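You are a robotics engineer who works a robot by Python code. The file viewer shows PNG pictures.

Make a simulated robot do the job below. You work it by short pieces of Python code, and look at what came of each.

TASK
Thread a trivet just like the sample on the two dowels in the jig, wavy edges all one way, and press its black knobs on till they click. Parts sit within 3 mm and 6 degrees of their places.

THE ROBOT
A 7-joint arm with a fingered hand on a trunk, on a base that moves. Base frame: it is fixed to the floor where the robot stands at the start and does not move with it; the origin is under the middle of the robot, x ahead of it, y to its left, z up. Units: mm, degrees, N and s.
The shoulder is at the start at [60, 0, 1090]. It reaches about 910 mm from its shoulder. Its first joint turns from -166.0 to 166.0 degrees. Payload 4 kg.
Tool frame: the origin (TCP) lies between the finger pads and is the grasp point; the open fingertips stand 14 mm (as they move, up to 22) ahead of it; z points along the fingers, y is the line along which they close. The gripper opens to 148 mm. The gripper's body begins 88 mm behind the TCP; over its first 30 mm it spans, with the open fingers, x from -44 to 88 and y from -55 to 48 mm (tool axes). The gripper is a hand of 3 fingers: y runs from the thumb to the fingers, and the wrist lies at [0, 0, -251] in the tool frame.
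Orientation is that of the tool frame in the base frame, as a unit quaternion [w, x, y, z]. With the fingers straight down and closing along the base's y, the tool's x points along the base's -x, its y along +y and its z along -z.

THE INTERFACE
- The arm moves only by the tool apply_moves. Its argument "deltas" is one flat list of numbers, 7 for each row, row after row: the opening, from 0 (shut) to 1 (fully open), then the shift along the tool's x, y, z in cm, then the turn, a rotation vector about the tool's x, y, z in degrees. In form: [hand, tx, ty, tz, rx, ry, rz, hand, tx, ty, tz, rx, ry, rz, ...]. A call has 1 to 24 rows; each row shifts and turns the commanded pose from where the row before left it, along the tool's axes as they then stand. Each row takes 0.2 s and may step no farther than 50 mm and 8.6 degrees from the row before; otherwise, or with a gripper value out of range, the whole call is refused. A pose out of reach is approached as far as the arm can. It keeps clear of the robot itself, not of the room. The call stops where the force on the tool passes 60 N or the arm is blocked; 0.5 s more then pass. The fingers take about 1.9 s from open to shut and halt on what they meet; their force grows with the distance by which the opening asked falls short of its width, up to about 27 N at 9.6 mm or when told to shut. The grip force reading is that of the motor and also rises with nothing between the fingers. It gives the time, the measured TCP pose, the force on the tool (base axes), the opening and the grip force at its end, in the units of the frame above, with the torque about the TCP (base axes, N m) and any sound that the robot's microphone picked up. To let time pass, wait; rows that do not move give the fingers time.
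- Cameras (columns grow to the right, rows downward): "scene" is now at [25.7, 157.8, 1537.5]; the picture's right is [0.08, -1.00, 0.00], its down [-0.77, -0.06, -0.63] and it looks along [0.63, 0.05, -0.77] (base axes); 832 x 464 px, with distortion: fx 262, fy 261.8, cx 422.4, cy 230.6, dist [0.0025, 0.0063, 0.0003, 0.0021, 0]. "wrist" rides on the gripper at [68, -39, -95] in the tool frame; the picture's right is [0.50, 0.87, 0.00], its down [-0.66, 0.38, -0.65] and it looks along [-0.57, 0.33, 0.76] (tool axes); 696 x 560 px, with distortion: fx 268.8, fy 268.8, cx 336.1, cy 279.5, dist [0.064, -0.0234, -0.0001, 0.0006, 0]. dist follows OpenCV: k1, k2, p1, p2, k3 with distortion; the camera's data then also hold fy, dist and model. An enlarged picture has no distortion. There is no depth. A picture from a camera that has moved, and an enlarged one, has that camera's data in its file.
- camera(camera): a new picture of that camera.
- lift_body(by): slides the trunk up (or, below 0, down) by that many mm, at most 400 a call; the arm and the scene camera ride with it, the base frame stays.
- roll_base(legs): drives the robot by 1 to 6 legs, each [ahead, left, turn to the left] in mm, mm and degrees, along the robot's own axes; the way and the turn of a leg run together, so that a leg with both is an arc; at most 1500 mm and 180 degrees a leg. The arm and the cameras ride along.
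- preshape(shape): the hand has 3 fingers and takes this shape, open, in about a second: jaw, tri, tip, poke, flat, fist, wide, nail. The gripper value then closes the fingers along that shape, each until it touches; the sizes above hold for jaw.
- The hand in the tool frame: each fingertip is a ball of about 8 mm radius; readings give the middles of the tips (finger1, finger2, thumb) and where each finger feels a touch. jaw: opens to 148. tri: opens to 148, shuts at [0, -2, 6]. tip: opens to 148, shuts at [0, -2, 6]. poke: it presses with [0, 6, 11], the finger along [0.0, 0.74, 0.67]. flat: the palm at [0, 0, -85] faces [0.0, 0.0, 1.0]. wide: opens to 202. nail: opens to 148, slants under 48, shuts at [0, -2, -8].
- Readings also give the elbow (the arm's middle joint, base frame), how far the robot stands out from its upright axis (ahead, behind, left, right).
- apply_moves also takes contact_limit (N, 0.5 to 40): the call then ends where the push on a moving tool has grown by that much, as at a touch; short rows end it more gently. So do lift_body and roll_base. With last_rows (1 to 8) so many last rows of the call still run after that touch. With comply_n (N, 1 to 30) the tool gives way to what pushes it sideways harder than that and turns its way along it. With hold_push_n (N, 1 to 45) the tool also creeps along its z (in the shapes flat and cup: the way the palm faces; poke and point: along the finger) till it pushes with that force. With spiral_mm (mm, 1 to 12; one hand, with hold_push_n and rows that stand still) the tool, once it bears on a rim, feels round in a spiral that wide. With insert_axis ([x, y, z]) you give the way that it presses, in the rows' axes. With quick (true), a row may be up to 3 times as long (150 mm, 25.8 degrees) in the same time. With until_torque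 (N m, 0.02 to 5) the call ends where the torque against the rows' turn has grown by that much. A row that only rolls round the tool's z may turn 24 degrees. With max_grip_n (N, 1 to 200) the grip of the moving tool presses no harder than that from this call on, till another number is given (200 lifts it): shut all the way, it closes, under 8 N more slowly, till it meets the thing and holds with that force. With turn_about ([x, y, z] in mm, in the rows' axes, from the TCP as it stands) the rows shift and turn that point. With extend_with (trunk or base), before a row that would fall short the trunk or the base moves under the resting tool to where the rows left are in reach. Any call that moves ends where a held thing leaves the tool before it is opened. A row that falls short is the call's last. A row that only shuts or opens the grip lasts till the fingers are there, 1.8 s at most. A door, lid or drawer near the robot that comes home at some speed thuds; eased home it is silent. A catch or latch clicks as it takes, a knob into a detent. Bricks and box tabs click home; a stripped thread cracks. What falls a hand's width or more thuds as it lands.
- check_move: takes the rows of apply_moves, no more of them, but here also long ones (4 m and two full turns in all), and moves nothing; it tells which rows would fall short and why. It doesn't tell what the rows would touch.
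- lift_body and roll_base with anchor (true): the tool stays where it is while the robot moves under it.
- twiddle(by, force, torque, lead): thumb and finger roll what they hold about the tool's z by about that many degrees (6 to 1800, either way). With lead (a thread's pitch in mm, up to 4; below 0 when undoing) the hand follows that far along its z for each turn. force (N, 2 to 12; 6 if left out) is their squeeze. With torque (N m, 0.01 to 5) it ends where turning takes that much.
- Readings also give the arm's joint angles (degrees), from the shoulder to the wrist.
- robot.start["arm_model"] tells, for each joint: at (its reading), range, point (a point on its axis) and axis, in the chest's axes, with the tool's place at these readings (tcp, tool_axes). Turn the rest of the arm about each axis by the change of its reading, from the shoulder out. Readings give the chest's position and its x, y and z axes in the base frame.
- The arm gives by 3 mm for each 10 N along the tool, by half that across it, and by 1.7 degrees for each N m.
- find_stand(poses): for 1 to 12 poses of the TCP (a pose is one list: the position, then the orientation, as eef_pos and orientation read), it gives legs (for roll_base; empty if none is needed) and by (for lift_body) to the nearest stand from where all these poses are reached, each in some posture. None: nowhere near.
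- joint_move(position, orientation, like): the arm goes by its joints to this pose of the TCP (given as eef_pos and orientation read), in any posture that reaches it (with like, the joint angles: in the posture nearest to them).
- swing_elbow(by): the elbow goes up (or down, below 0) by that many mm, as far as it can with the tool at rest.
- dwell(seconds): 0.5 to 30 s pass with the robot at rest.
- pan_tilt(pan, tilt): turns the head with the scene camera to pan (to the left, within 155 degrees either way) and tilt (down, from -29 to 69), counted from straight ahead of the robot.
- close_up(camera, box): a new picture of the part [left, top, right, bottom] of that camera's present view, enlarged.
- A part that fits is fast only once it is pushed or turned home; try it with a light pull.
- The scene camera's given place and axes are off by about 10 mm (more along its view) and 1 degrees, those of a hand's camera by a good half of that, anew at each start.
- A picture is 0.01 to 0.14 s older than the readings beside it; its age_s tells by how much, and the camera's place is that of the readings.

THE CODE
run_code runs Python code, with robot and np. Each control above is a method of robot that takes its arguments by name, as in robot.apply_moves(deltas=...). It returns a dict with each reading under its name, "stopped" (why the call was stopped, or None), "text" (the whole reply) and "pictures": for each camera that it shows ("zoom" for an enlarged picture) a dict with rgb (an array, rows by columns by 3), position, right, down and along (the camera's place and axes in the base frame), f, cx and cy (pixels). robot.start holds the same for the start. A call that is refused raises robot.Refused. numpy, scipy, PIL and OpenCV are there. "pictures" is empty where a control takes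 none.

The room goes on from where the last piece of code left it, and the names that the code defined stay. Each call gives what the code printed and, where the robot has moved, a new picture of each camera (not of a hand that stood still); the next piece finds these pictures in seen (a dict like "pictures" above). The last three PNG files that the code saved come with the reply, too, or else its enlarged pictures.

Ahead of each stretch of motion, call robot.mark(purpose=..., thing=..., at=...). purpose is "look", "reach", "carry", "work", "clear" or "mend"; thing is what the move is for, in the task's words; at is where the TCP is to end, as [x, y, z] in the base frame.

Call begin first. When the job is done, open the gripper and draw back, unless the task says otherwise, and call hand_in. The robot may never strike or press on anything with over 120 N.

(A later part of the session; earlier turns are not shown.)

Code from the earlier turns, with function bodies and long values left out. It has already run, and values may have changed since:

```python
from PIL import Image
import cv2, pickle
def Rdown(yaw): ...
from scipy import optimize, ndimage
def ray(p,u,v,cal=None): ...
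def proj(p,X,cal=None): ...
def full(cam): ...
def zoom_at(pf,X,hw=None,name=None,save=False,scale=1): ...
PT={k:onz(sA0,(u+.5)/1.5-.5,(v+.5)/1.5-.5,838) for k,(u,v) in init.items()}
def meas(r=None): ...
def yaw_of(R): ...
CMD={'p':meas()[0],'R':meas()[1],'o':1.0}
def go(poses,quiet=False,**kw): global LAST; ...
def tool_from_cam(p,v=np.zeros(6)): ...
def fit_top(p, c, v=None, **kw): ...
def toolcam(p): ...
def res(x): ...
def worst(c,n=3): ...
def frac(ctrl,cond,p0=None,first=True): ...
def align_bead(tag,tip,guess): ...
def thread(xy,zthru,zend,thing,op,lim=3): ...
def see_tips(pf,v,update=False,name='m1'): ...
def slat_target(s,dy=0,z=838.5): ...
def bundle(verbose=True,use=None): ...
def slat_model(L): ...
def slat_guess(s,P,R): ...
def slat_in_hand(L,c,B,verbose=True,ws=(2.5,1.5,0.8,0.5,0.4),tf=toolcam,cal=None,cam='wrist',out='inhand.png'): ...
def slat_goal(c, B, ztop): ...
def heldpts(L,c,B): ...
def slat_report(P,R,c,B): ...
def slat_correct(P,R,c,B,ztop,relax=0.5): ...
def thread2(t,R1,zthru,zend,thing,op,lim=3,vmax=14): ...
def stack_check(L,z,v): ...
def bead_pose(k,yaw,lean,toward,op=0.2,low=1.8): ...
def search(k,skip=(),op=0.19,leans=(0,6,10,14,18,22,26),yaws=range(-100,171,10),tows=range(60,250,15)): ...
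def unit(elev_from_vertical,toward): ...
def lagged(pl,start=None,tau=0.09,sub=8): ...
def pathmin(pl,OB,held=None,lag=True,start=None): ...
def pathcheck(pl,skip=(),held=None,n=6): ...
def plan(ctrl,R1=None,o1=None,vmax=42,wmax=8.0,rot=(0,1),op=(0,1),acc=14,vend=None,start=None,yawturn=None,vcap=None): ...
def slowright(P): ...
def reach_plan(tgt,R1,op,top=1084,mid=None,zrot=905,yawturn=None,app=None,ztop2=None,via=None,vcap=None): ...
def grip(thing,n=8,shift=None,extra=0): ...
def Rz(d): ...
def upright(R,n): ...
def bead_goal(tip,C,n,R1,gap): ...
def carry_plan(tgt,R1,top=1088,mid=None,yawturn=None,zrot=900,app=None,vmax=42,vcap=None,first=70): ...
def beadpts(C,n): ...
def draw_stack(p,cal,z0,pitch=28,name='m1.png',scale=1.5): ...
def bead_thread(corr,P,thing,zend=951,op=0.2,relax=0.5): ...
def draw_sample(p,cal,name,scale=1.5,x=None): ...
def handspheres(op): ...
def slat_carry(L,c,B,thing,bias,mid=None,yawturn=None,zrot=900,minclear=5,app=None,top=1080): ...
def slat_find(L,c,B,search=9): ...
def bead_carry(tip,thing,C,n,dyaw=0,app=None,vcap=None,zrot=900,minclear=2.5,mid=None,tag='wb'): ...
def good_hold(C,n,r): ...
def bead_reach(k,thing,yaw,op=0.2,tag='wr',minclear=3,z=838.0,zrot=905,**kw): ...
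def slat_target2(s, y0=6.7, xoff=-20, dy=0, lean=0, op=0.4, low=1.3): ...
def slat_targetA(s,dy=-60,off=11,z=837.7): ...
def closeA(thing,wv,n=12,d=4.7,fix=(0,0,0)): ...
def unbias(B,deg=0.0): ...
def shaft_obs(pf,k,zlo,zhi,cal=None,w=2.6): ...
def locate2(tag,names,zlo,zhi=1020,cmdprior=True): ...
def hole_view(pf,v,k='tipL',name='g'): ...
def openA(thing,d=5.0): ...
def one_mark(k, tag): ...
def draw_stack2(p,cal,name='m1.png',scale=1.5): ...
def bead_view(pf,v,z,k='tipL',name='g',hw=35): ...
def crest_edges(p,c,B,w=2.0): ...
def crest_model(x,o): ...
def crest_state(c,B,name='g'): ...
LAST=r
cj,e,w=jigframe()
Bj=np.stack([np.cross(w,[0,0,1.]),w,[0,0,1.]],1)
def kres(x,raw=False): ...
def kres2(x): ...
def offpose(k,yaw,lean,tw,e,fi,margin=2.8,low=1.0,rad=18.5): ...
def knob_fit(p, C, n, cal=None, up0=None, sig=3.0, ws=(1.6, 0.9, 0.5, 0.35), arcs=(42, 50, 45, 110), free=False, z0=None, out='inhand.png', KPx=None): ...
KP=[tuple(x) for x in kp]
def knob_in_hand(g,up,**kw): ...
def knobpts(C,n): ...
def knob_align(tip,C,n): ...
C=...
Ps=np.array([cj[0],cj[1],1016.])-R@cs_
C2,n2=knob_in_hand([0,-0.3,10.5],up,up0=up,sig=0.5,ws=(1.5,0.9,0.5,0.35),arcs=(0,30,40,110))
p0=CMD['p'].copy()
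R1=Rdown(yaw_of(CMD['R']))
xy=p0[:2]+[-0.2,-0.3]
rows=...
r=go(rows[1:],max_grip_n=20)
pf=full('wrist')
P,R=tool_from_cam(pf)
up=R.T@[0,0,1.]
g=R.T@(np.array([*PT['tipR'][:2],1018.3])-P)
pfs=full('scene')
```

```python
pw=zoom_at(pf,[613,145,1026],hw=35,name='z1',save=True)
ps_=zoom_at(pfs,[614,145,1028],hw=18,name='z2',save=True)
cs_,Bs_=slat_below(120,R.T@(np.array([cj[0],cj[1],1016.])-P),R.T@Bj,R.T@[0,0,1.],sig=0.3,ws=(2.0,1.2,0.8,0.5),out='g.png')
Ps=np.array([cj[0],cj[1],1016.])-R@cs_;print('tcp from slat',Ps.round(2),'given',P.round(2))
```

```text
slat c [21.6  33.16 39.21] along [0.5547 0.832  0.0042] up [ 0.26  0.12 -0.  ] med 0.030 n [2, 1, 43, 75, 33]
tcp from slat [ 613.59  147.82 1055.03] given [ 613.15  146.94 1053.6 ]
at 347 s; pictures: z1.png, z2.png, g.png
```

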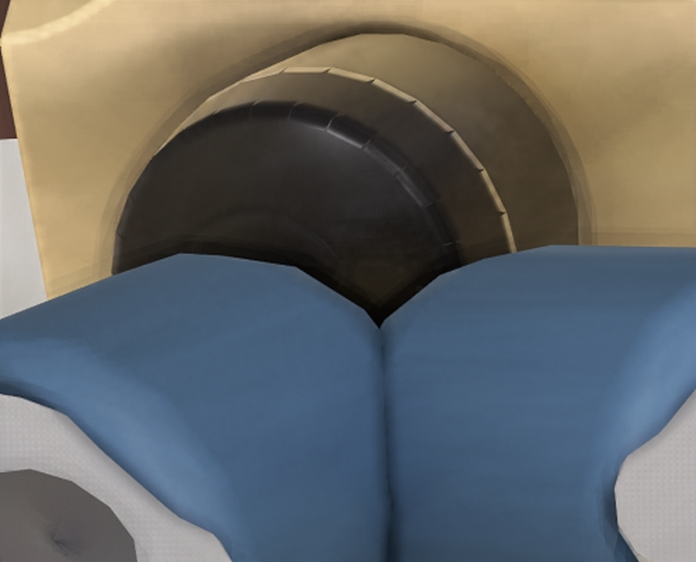

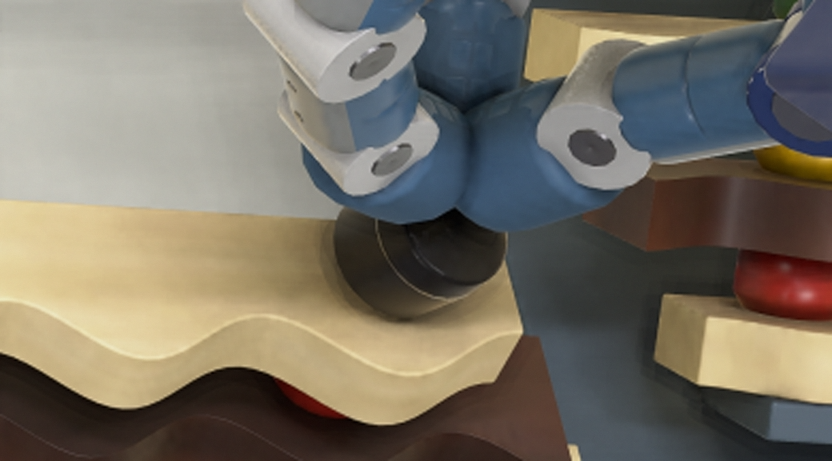

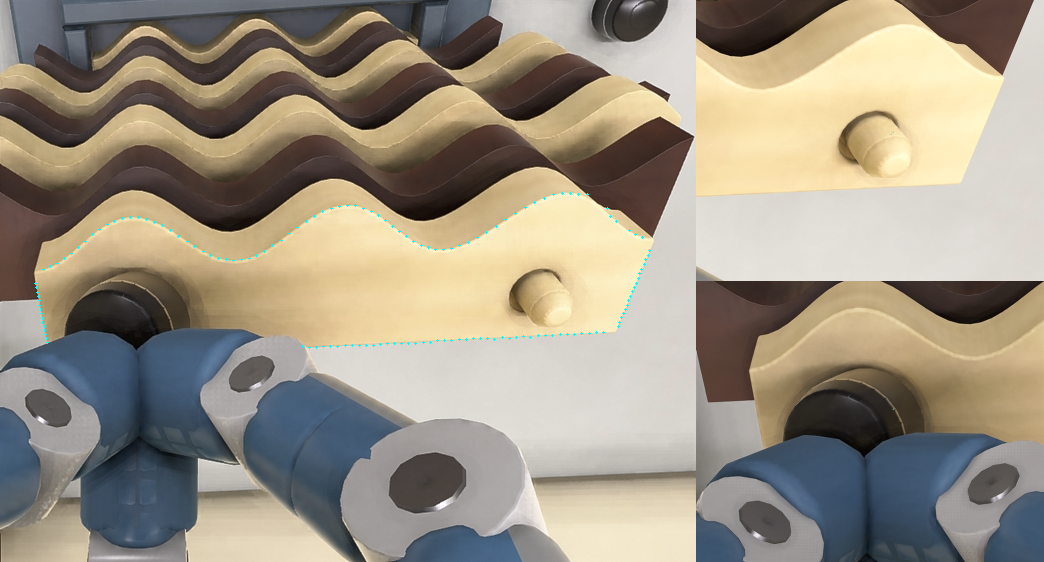

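```python
Gw={0:[(345,37),(383,33),(420,37),(470,58),(515,88),(552,130),(574,180),(578,230)],
1:[(245,78),(285,70),(328,69),(373,81),(414,102),(452,131),(483,169),(502,211),(513,250)],
2:[(118,235),(130,195),(152,160),(260,118),(293,118),(328,128),(363,147),(398,178),(425,210),(443,245)],
3:[(210,215),(250,210),(290,222),(320,242),(337,262)]}
Gs={0:[(335,235),(340,268),(358,295),(385,315),(405,320)],1:[(376,225),(382,252),(400,278),(425,295),(450,299),(475,288)],2:[(506,238),(503,258)]}
dP=Ps-P
pt=zoom_at(pfs,PT['tipL'],hw=18);ft=fit_top(pt,PT['tipL'],None,search=2.5,rr=(2.1,2.4),res=0.05);print('scene tipL',ft['P']-PT['tipL'],ft['r']);dS=PT['tipL']-ft['P']
def kr(x,ws_=1):
    C_=x[:3];n_=np.array([x[3],x[4],1.]);n_/=np.linalg.norm(n_);out=[]
    for G_,p_,d_,wt in((Gw,pw,dP,1),(Gs,ps_,dS,ws_*0.4)):
        for j in G_:
            for u,v_ in G_[j]:
                o,d=ray(p_,u,v_);o=o+d_;c2=C_+n_*KP[j][1];X=o+d*((c2-o)@n_/(d@n_));out.append((np.linalg.norm(X-c2)-KP[j][0])*wt)
    return np.array(out)
for ws_ in(0,1):
    s=optimize.least_squares(kr,[614,147,1020,-0.2,-0.3],args=(ws_,),loss='soft_l1',f_scale=0.15)
    Ck=s.x[:3];nk=np.array([s.x[3],s.x[4],1.]);nk/=np.linalg.norm(nk)
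    print(Ck.round(2),'tilt %.1f toward %.0f'%(np.degrees(np.arccos(nk[2])),np.degrees(np.arctan2(nk[1],nk[0]))%360),'lowest %.1f'%(Ck[2]-10.42*np.hypot(*nk[:2])),'res',np.abs(s.fun).mean().round(2))
    q=PT['tipR']-Ck;print('  tip along axis %.1f off %.1f'%(q@nk,np.linalg.norm(q-nk*(q@nk))))
def draw_knob(p_,C_,n_,name):
    vi=p_['rgb'].copy();a=np.linspace(0,2*np.pi,72);f=np.cross(n_,[0,1,0.]);f/=np.linalg.norm(f);s_=np.cross(n_,f)
    for r_,z in KP:
        for u,v_ in proj(p_,C_+n_*z+r_*(np.cos(a)[:,None]*f+np.sin(a)[:,None]*s_)):cv2.circle(vi,(int(u*16),int(v_*16)),14,(0,255,255),-1,cv2.LINE_AA,4)
    Image.fromarray(vi).save(name)
draw_knob(pw,Ck-dP,nk,'z1.png');draw_knob(ps_,Ck-dS,nk,'z2.png')
```

```text
scene tipL [-0.18346326 -0.01111402  0.        ] 2.40908555782506
[ 613.81  148.46 1021.31] tilt 26.6 toward 237 lowest 1016.6 res 0.06
  tip along axis 4.2 off 1.8
[ 613.35  148.31 1022.2 ] tilt 26.3 toward 236 lowest 1017.6 res 0.1
  tip along axis 3.2 off 1.9
at 347 s; pictures: z1.png, z2.png
```

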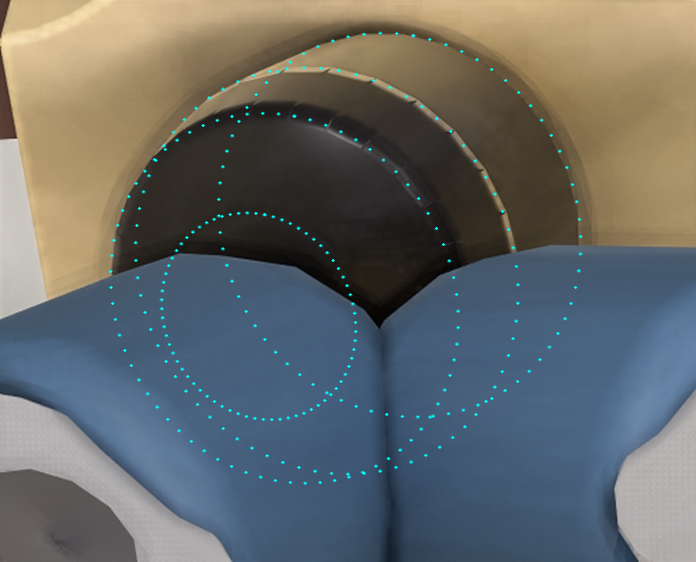

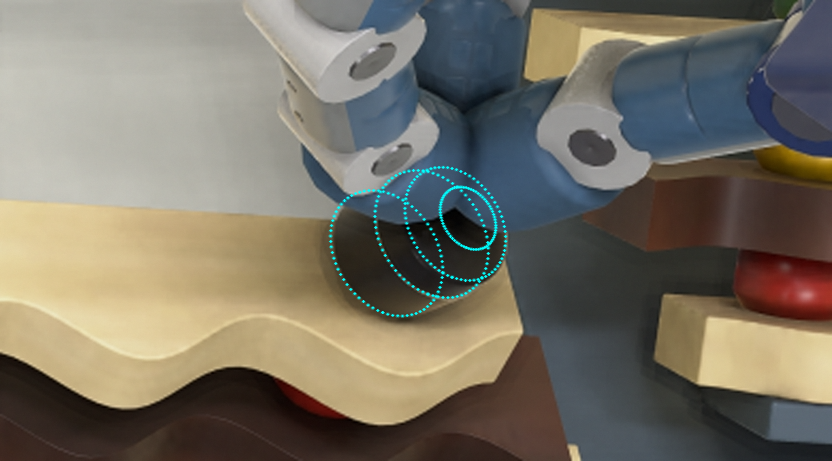

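```python
p0=CMD['p'].copy();R1=CMD['R'];xy=p0[:2]+[0.3,-0.1]
robot.mark(purpose='mend',thing='black knob',at=[xy[0],xy[1],1038.5])
rows=[(np.array([*xy,z]),R1,o) for z,o in((1056,0.0),(1056.5,0.12),(1056.5,0.27),(1056,0.27),(1051,0.27),(1045,0.27),(1040.5,0.27),(1038.5,0.27))]
r=go(rows,max_grip_n=8)
pf=full('wrist');P,R=tool_from_cam(pf)
cs_,Bs_=slat_below(120,R.T@(np.array([cj[0],cj[1],1016.])-P),R.T@Bj,R.T@[0,0,1.],sig=0.3,ws=(2.0,1.2,0.8,0.5),out='g.png')
Ps=np.array([cj[0],cj[1],1016.])-R@cs_;print('tcp from slat',Ps.round(2),'given',P.round(2))
pw=zoom_at(pf,[613,145,1028],hw=50)
draw_knob(pw,np.array([613.8,148.4,1021.3])-(Ps-P),nk,'z1.png')
```

```text
t 349.5 stop: None pos [ 614.4  147.3 1036.7] yaw 65.4 err [ 1.1 -0.5 -1.8] [0.16 0.2  0.4 ] F [-0.6, 0.2, -1.1] gap 40.5 gf 0.1
   tips [[23.7, 14.0, 5.8], [-24.0, 13.5, 6.2], [0.3, -27.3, 6.3]] j [14.1, 9.1, -1.3, 110.4, 0.4, 60.6, -70.2] elbow [317.6, 172.1, 1415.3] chest z 1090.1
   > joints allow a turn about the tool's z of: [250.0, -100.0]
slat c [22.36 33.16 23.21] along [0.5553 0.8316 0.0028] up [ 0.18  0.07 -0.  ] med 0.033 n [2, 2, 25, 64, 33]
tcp from slat [ 614.29  147.63 1039.13] given [ 614.17  146.93 1037.82]
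at 350 s; pictures: scene, wrist, g.png, z1.png
```

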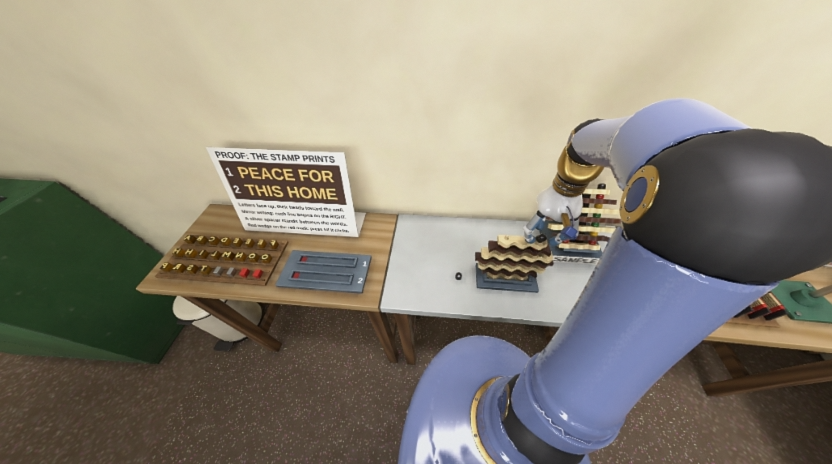

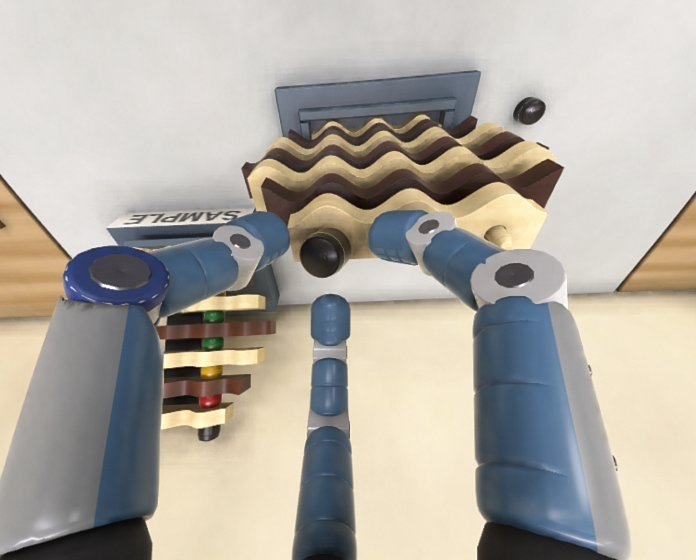

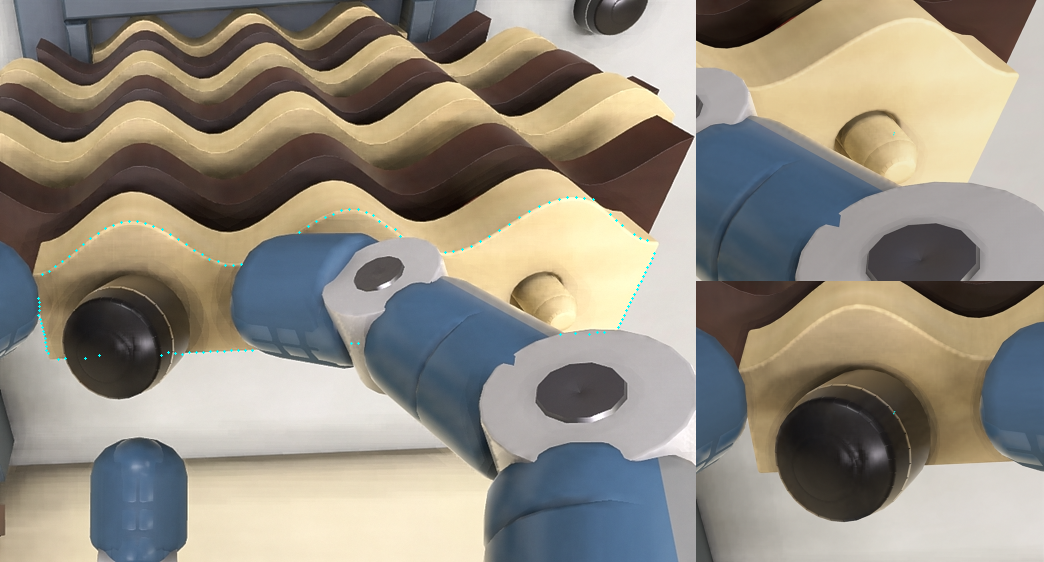

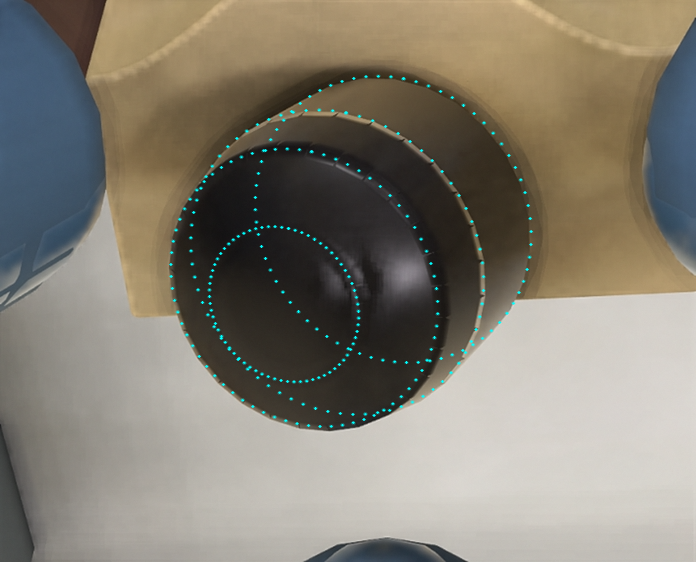

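```python
p0=CMD['p'].copy();R1=CMD['R']
robot.mark(purpose='mend',thing='black knob',at=list(p0))
r=go([(p0,R1,o) for o in (0.23,0.205,0.18,0.155,0.13)])
pf=full('wrist');P,R=tool_from_cam(pf)
pw=zoom_at(pf,[613,147,1028],hw=50,name='z1',save=True)
pfs=full('scene');zoom_at(pfs,[614,147,1030],hw=25,name='z2',save=True)
```

```text
t 352.5 stop: None pos [ 614.4  147.3 1037.2] yaw 65.4 err [ 1.1 -0.5 -1.3] [0.02 0.11 0.4 ] F [0.2, 0.8, 0.8] gap 21.0 gf 5.3
   tips [[12.1, 7.3, 2.7], [-12.4, 6.7, 4.0], [-0.1, -15.9, 4.7]] j [14.1, 9.0, -1.3, 110.4, 0.4, 60.7, -70.2] elbow [315.5, 170.4, 1417.4] chest z 1090.1
   > mean force: [0.02, 0.01, 0.55]
   > touch: [[7.0, 4.6, 8.4], [-7.7, 4.2, 8.3], [1.0, -10.0, 8.3]]
   > joints allow a turn about the tool's z of: [250.0, -100.0]
at 353 s; pictures: scene, wrist, z1.png, z2.png
```

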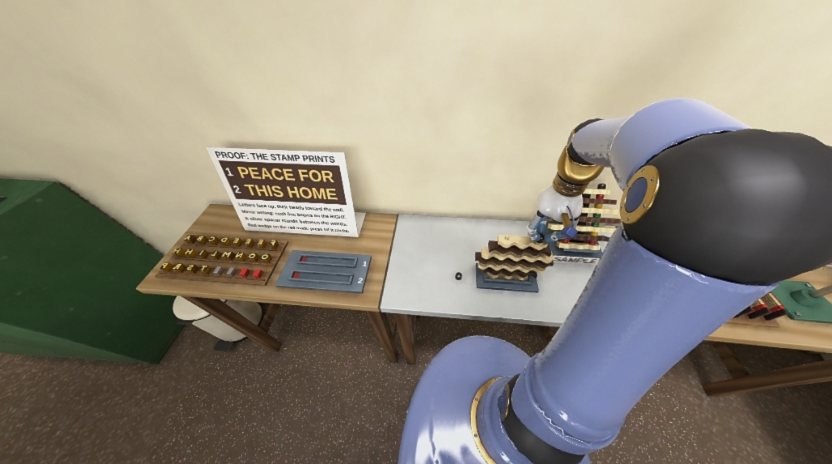

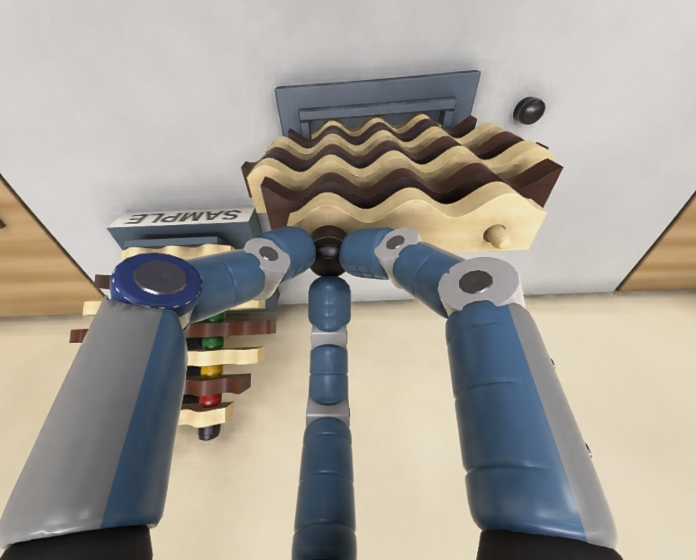

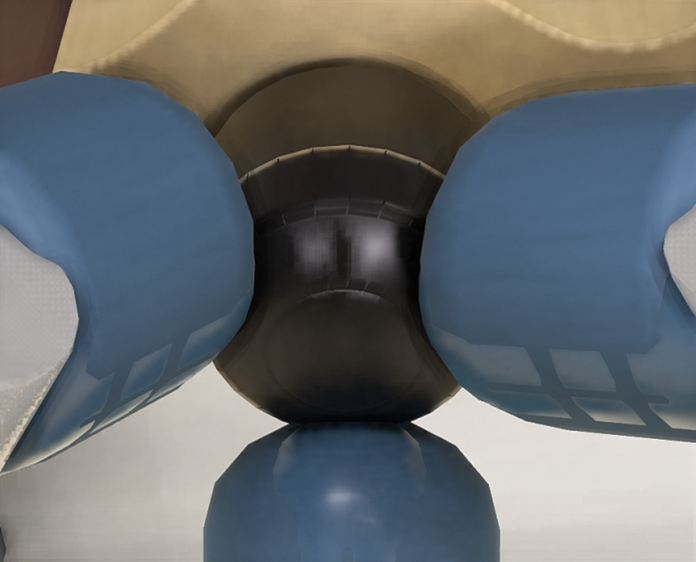

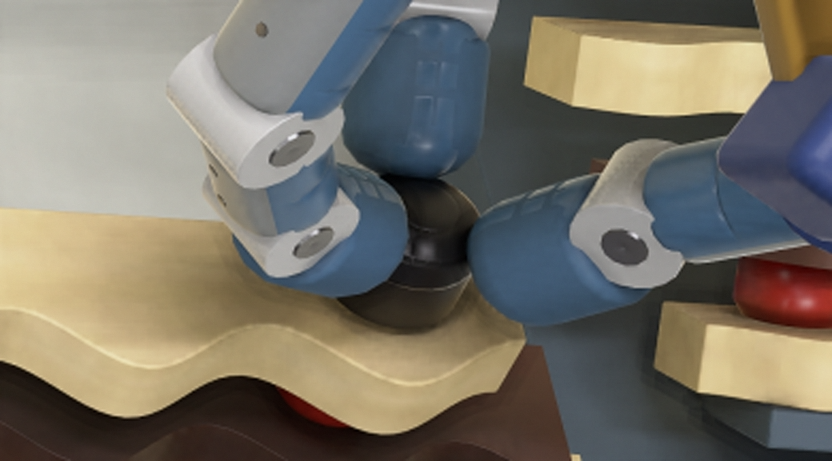

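```python
cs_,Bs_=slat_below(120,R.T@(np.array([cj[0],cj[1],1016.])-P)+[0,0,1.3],R.T@Bj,R.T@[0,0,1.],sig=0.3,ws=(2.0,1.2,0.8,0.5),out='g.png')
Ps=np.array([cj[0],cj[1],1016.])-R@cs_;print('tcp from slat',Ps.round(2),'given',P.round(2))
up=R.T@[0,0,1.]
C2,n2=knob_in_hand([0,0,22.5],up,up0=up,sig=1,ws=(1.5,0.9,0.5,0.35),arcs=(35,35,40,100))
print('knob base',(Ps+R@C2).round(2))
print(LAST['text'])
```

```text
slat c [22.45 32.68 23.42] along [0.5528 0.8333 0.0039] up [ 0.35  0.04 -0.  ] med 0.031 n [2, 0, 25, 73, 18]
tcp from slat [ 614.54  148.03 1039.34] given [ 614.14  146.93 1038.38]
knob base [ 1.35 -1.13 21.11] tilt [-2.2  2.1  0.1] med 0.042 n [23, 23, 26, 56] 
knob base [ 612.8   147.6  1018.23]
t: 352.5
eef_pos: [614.4, 147.3, 1037.2]
orientation: [-0.001, 0.213, 0.977, 0.0]
force: [0.2, 0.8, 0.8]
mean force: [0.02, 0.01, 0.55]
moment: [0.04, 0.01, -0.02]
finger_gap: 21.0
finger_force: 5.3
shape: jaw
fingertips: [[12.1, 7.3, 2.7], [-12.4, 6.7, 4.0], [-0.1, -15.9, 4.7]]
touch: [[7.0, 4.6, 8.4], [-7.7, 4.2, 8.3], [1.0, -10.0, 8.3]]
joint angles: [14.1, 9.0, -1.3, 110.4, 0.4, 60.7, -70.2]
elbow: [315.5, 170.4, 1417.4]
joints allow a turn about the tool's z of: [250.0, -100.0]
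trunk travel left (down, up): [-525.0, 65.0]
robot x, y, heading: [167.2, 165.2, 10.5]
stands out: [494.0, 339.0, 334.0, 286.0]
chest position: [168.0, 167.0, 1090.1]
chest axes: [[0.9825, 0.186, 0.0], [-0.186, 0.9825, -0.0001], [0.0, 0.0001, 1.0]]
head pan, tilt: [4.5, 50.7]
at 353 s; pictures: g.png, inhand.png
```

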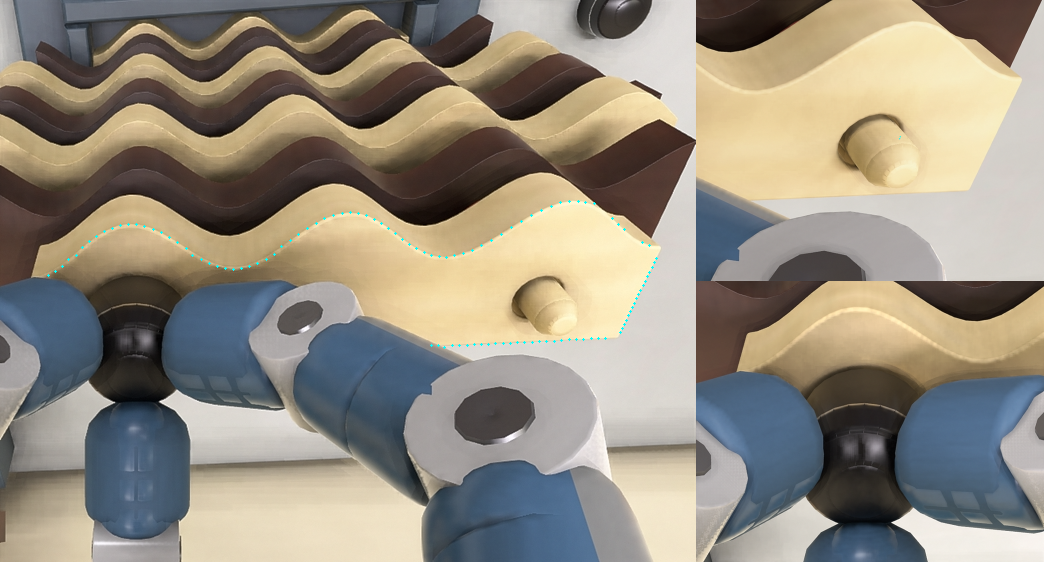

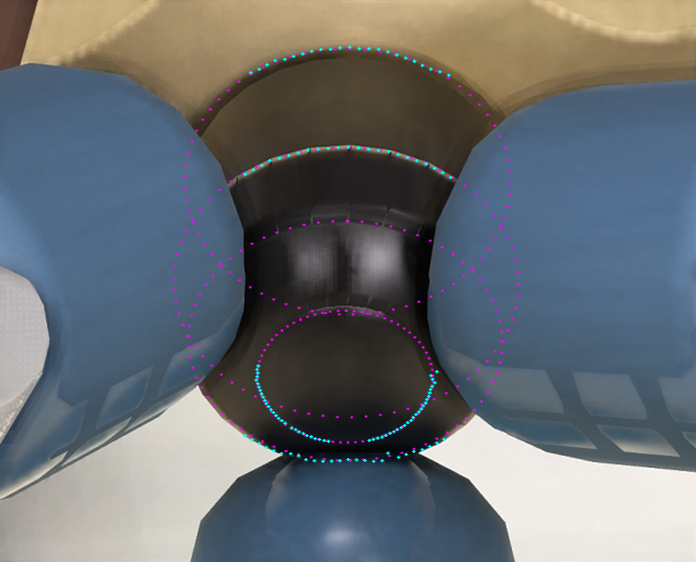

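```python
p0=CMD['p'].copy();R1=CMD['R'];xy=p0[:2]
robot.mark(purpose='reach',thing='black knob',at=[xy[0],xy[1],1050.5])
r=go([(np.array([*xy,z]),R1,o) for z,o in((1040,0.17),(1045,0.17),(1050,0.14),(1051.5,0.06),(1051.5,0.0),(1051,0.0))],max_grip_n=20)
pf=full('wrist');P,R=tool_from_cam(pf)
pw=zoom_at(pf,[613,147,1028],hw=50,name='z1',save=True)
pfs=full('scene');zoom_at(pfs,[614,147,1030],hw=25,name='z2',save=True)
```

```text
t 354.7 stop: None pos [ 614.5  147.6 1051.4] yaw 65.4 err [ 1.2 -0.2  0.4] [0.02 0.11 0.4 ] F [-0.1, -0.8, -0.1] gap 0.1 gf 20.2
   tips [[5.5, 3.8, 5.9], [-4.8, 4.4, 6.2], [-0.2, -5.5, 6.1]] j [14.0, 8.2, -1.3, 109.1, 0.4, 62.8, -70.1] elbow [309.7, 170.8, 1417.8] chest z 1090.1
   > joints allow a turn about the tool's z of: [240.0, -100.0]
at 355 s; pictures: scene, wrist, z1.png, z2.png
```

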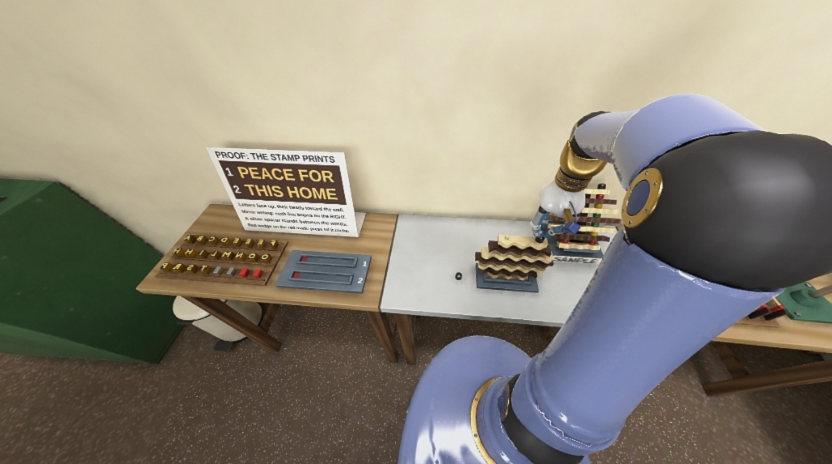

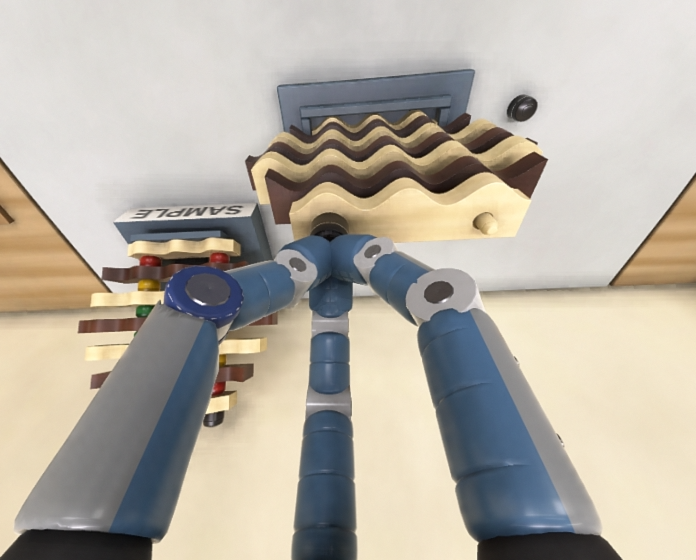

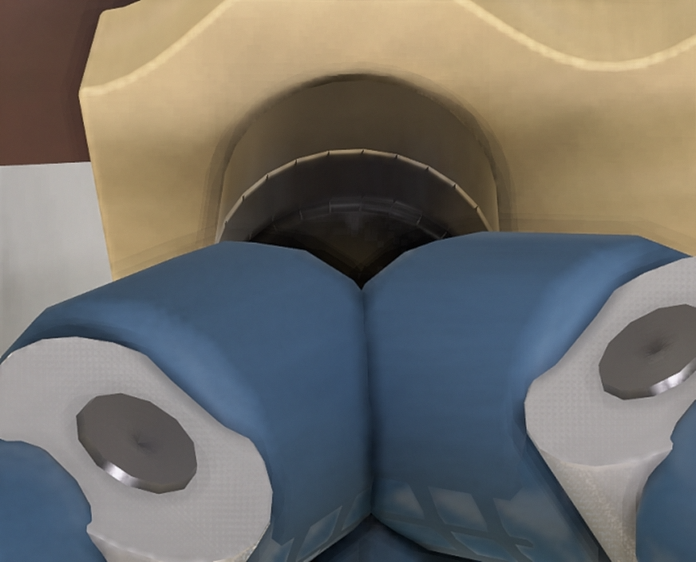

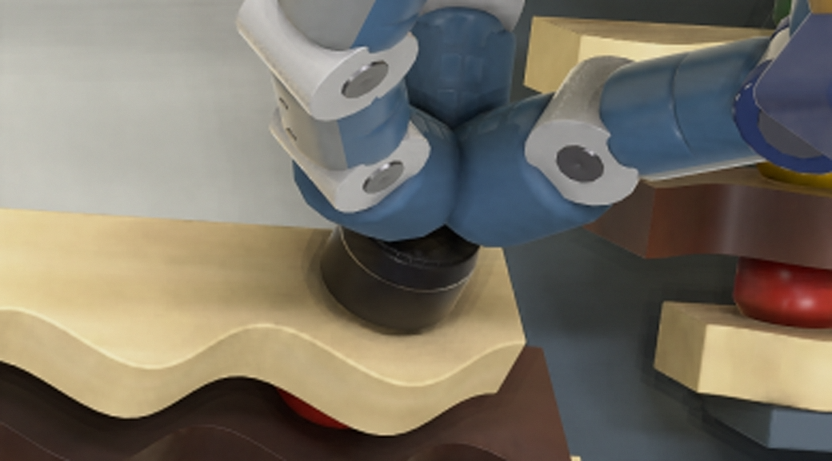

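```python
p0=CMD['p'].copy();R1=CMD['R']
robot.mark(purpose='work',thing='black knob',at=[p0[0],p0[1],1045])
r=go([(p0-[0,0,d],R1,0.0) for d in np.arange(1.5,15.1,1.5)],contact_limit=20)
print(r['text'])
pf=full('wrist');pw=zoom_at(pf,[613,147,1028],hw=50,name='z1',save=True)
pfs=full('scene');zoom_at(pfs,[614,147,1030],hw=25,name='z2',save=True)
```

```text
t 357.1 stop: stopped in row 10: the force on the tool changed by as much as was asked; the commanded pose now lies on the row's line, as far along as the tool got pos [ 614.6  147.  1048.1] yaw 65.4 err [ 1.3 -0.8 12.1] [0.02 0.11 0.4 ] F [0.1, 0.2, 3.9] gap 0.1 gf 5.0
   tips [[5.6, 4.4, 7.2], [-6.3, 4.7, 7.8], [-0.5, -5.3, 6.2]] j [14.1, 8.5, -1.3, 109.5, 0.4, 62.1, -70.2] elbow [311.0, 171.8, 1418.8] chest z 1089.9
   > joints allow a turn about the tool's z of: [250.0, -100.0]
   > heard: snap
   > stopped in row 10: the force on the tool changed by as much as was asked; the commanded pose now lies on the row's line, as far along as the tool got
t: 357.1
eef_pos: [614.6, 147.0, 1048.1]
orientation: [-0.001, 0.213, 0.977, 0.0]
force: [0.1, 0.2, 3.9]
moment: [0.03, 0.02, 0.02]
finger_gap: 0.1
finger_force: 5.0
shape: jaw
fingertips: [[5.6, 4.4, 7.2], [-6.3, 4.7, 7.8], [-0.5, -5.3, 6.2]]
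joint angles: [14.1, 8.5, -1.3, 109.5, 0.4, 62.1, -70.2]
elbow: [311.0, 171.8, 1418.8]
joints allow a turn about the tool's z of: [250.0, -100.0]
trunk travel left (down, up): [-525.0, 65.0]
robot x, y, heading: [167.2, 165.2, 10.5]
stands out: [486.0, 339.0, 334.0, 286.0]
chest position: [167.9, 167.0, 1089.9]
chest axes: [[0.9825, 0.186, 0.0001], [-0.186, 0.9825, -0.0001], [-0.0001, 0.0001, 1.0]]
head pan, tilt: [4.5, 50.7]
heard: snap
stopped in row 10: the force on the tool changed by as much as was asked; the commanded pose now lies on the row's line, as far along as the tool got
at 357 s; pictures: scene, wrist, z1.png, z2.png
```

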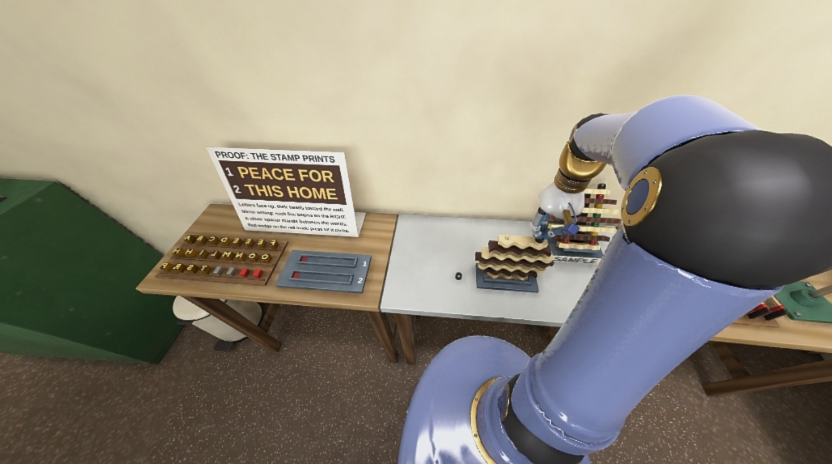

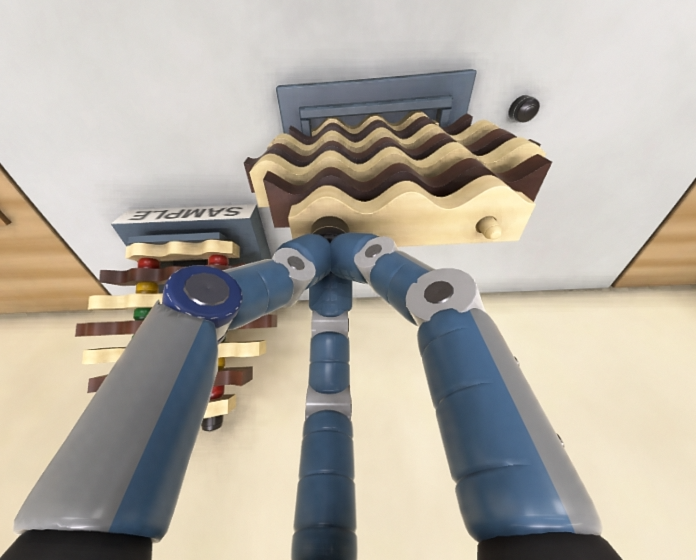

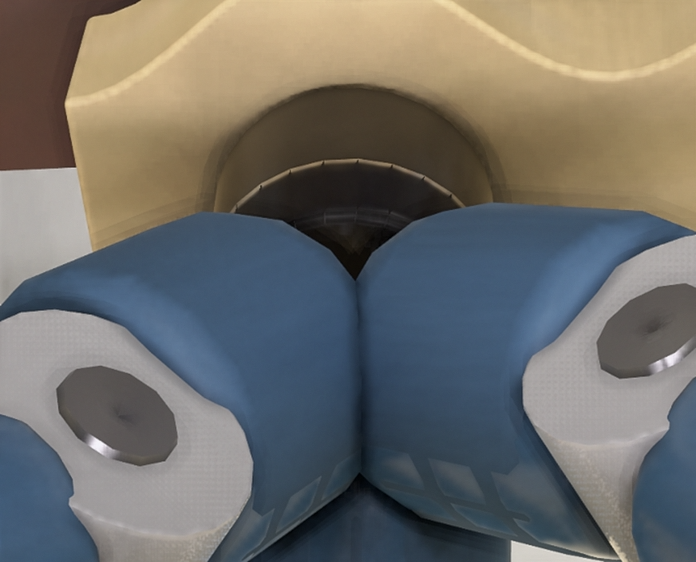

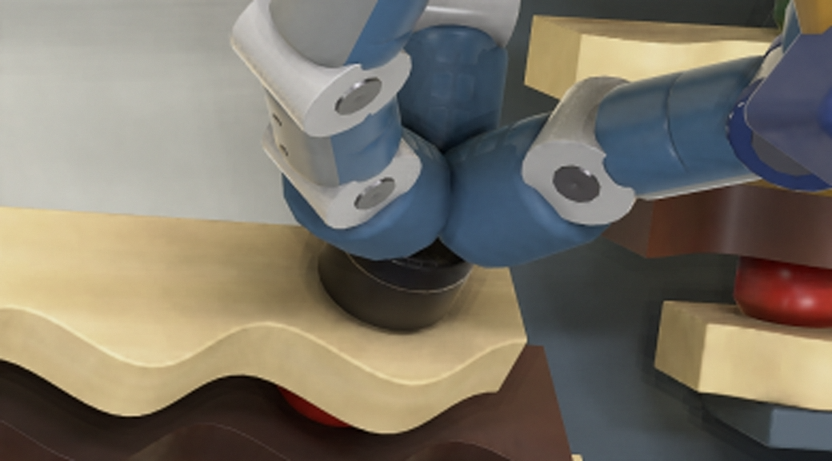

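```python
CMD.update(p=np.array([p0[0],p0[1],1047.6]),R=R1,o=0.0)
xy=p0[:2]
robot.mark(purpose='reach',thing='black knob',at=[xy[0],xy[1],1032])
r=go([(np.array([*xy,z]),R1,o) for z,o in((1050.5,0.0),(1051.5,0.1),(1051.5,0.2),(1050,0.2),(1044,0.2),(1037,0.2),(1033,0.2),(1031.7,0.2))],max_grip_n=7)
pf=full('wrist');P,R=tool_from_cam(pf)
cs_,Bs_=slat_below(120,R.T@(np.array([cj[0],cj[1],1016.])-P)+[0,0,1.0],R.T@Bj,R.T@[0,0,1.],sig=0.3,ws=(2.0,1.2,0.8,0.5),out='g.png')
Ps=np.array([cj[0],cj[1],1016.])-R@cs_;print('tcp from slat',Ps.round(2),'given',P.round(2))
up=R.T@[0,0,1.]
C2,n2=knob_in_hand(R.T@(np.array([*PT['tipR'][:2],1015.7])-Ps),up,up0=up,sig=1,ws=(1.5,0.9,0.5,0.35),arcs=(0,60,50,110))
print('knob base',(Ps+R@C2).round(2))
```

```text
t 360.1 stop: None pos [ 612.7  146.6 1029.8] yaw 65.4 err [-0.6 -1.2 -1.9] [0.02 0.11 0.4 ] F [-0.5, 0.0, -0.6] gap 29.0 gf 0.0
   tips [[19.9, 12.2, 6.3], [-19.6, 10.9, 5.7], [-0.5, -23.8, 5.3]] j [14.1, 9.5, -1.3, 111.4, 0.4, 59.2, -70.2] elbow [319.5, 173.2, 1414.2] chest z 1090.1
   > joints allow a turn about the tool's z of: [250.0, -100.0]
slat c [21.59 32.76 15.35] along [0.5513 0.8343 0.0028] up [ 0.18  0.07 -0.  ] med 0.024 n [2, 0, 21, 60, 23]
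tcp from slat [ 613.67  148.3  1031.22] given [ 613.39  147.18 1029.95]
knob base [-0.51  0.14 14.42] tilt [ 0.4 -0.2  0. ] med 0.017 n [40, 33, 73] 
knob base [ 614.13  148.25 1016.8 ]
at 360 s; pictures: scene, wrist, g.png, inhand.png
```

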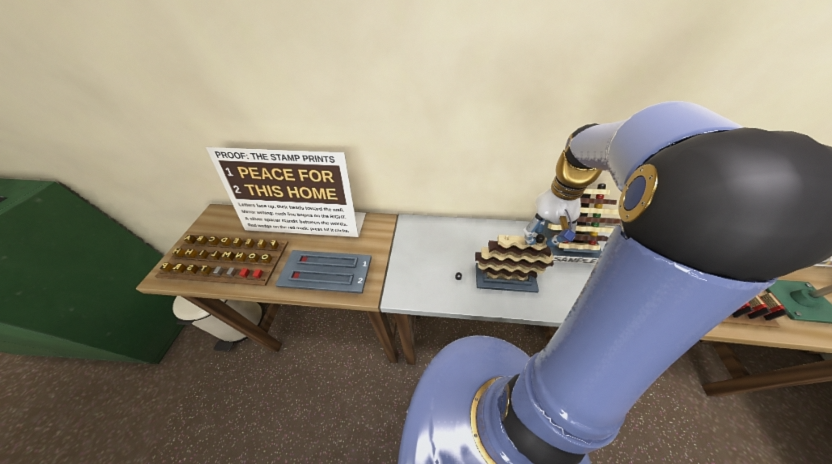

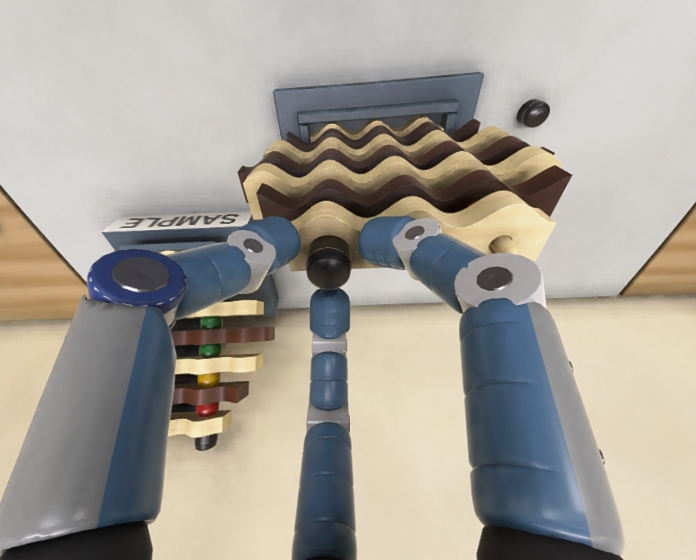

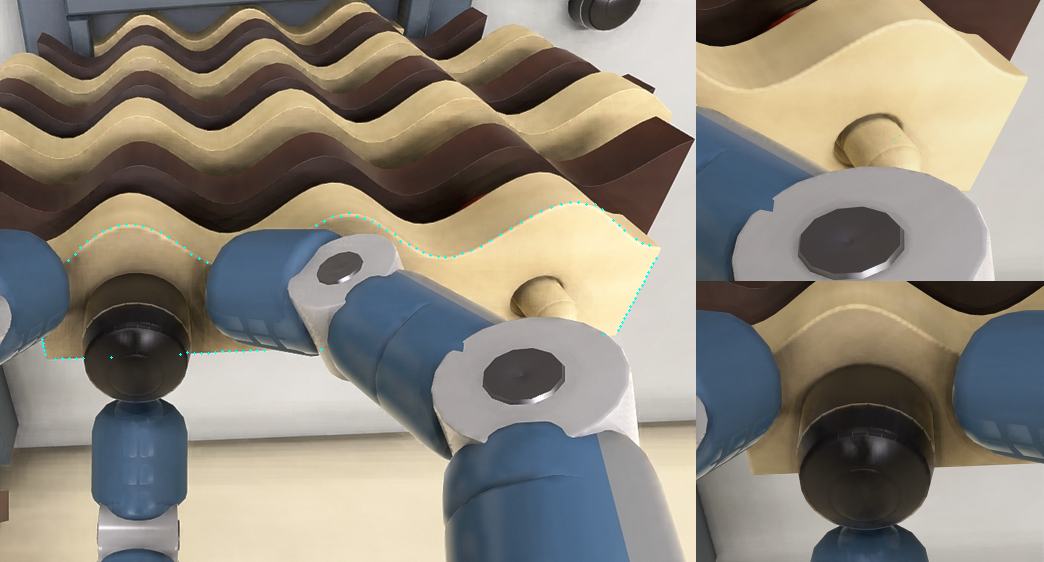

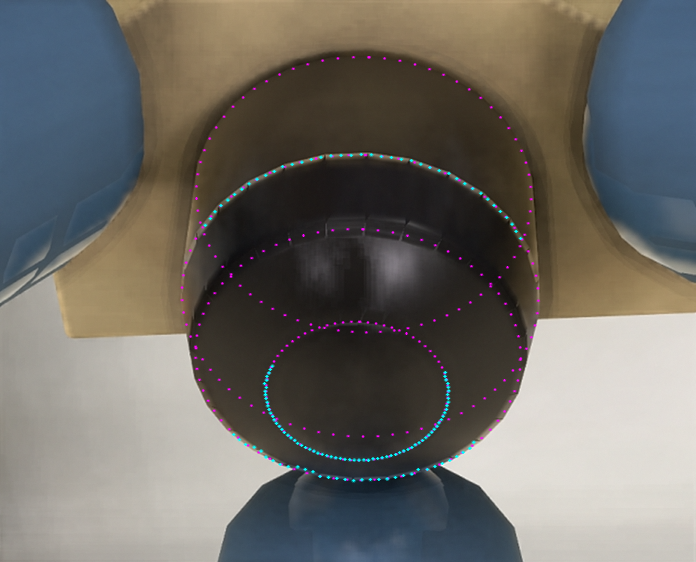

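```python
p0=CMD['p'].copy();R1=CMD['R']
r=grip('black knob',7,extra=1)
robot.mark(purpose='work',thing='black knob',at=list(p0+[0,0,3]))
r=go([(p0+[0,0,d],R1,0.0) for d in (1,2,3,3,3,3)],contact_limit=5)
pf=full('wrist');P,R=tool_from_cam(pf)
cs2,Bs2=slat_below(120,cs_+[0,0,2],Bs_,R.T@[0,0,1.],sig=0.3,ws=(2.0,1.2,0.8,0.5),out='g.png')
C3,n3=knob_in_hand(C2+[0,0,1.5],up,up0=up,sig=1,ws=(1.5,0.9,0.5,0.35),arcs=(0,30,40,110))
print('slat moved in hand',(cs2-cs_).round(2),'knob moved in hand',(C3-C2).round(2))
```

```text
t 361.2 stop: None pos [ 612.7  146.6 1029.3] yaw 65.4 err [-0.6 -1.2 -2.4] [0.02 0.11 0.4 ] F [0.7, -0.2, 0.0] gap 17.1 gf 4.7
   tips [[13.8, 8.2, 6.5], [-14.1, 8.5, 6.2], [0.5, -15.7, 5.7]] j [14.1, 9.5, -1.3, 111.5, 0.4, 59.1, -70.2] elbow [319.5, 173.2, 1414.2] chest z 1090.0
   > mean force: [-0.01, 0.02, 0.11]
   > touch: [[9.3, 5.4, 4.4], [-9.9, 4.9, 5.2], [-0.1, -10.0, 5.0]]
   > joints allow a turn about the tool's z of: [250.0, -100.0]
t 362.6 stop: None pos [ 612.3  147.8 1031.6] yaw 65.4 err [-1.   0.  -3.1] [0.02 0.11 0.4 ] F [-0.1, 0.2, -4.3] gap 16.5 gf 7.2
   tips [[13.8, 8.2, 6.5], [-14.6, 8.4, 6.0], [0.5, -15.7, 5.7]] j [14.0, 9.3, -1.2, 111.2, 0.4, 59.6, -70.1] elbow [314.3, 173.3, 1414.9] chest z 1090.0
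   > mean force: [0.02, 0.71, -3.38]
   > touch: [[9.4, 5.9, 5.8], [-10.5, 4.9, 6.0], [0.1, -10.0, 6.8]]
   > joints allow a turn about the tool's z of: [250.0, -100.0]
slat c [21.55 33.35 15.94] along [0.5579 0.8299 0.005 ] up [ 0.21  0.2  -0.  ] med 0.023 n [2, 0, 17, 60, 18]
knob base [-0.06  0.3  14.17] tilt [-0.8  0.9  0. ] med 0.013 n [20, 26, 73] 
slat moved in hand [-0.04  0.59  0.59] knob moved in hand [ 0.45  0.16 -0.25]
at 363 s; pictures: scene, wrist, g.png, inhand.png
```

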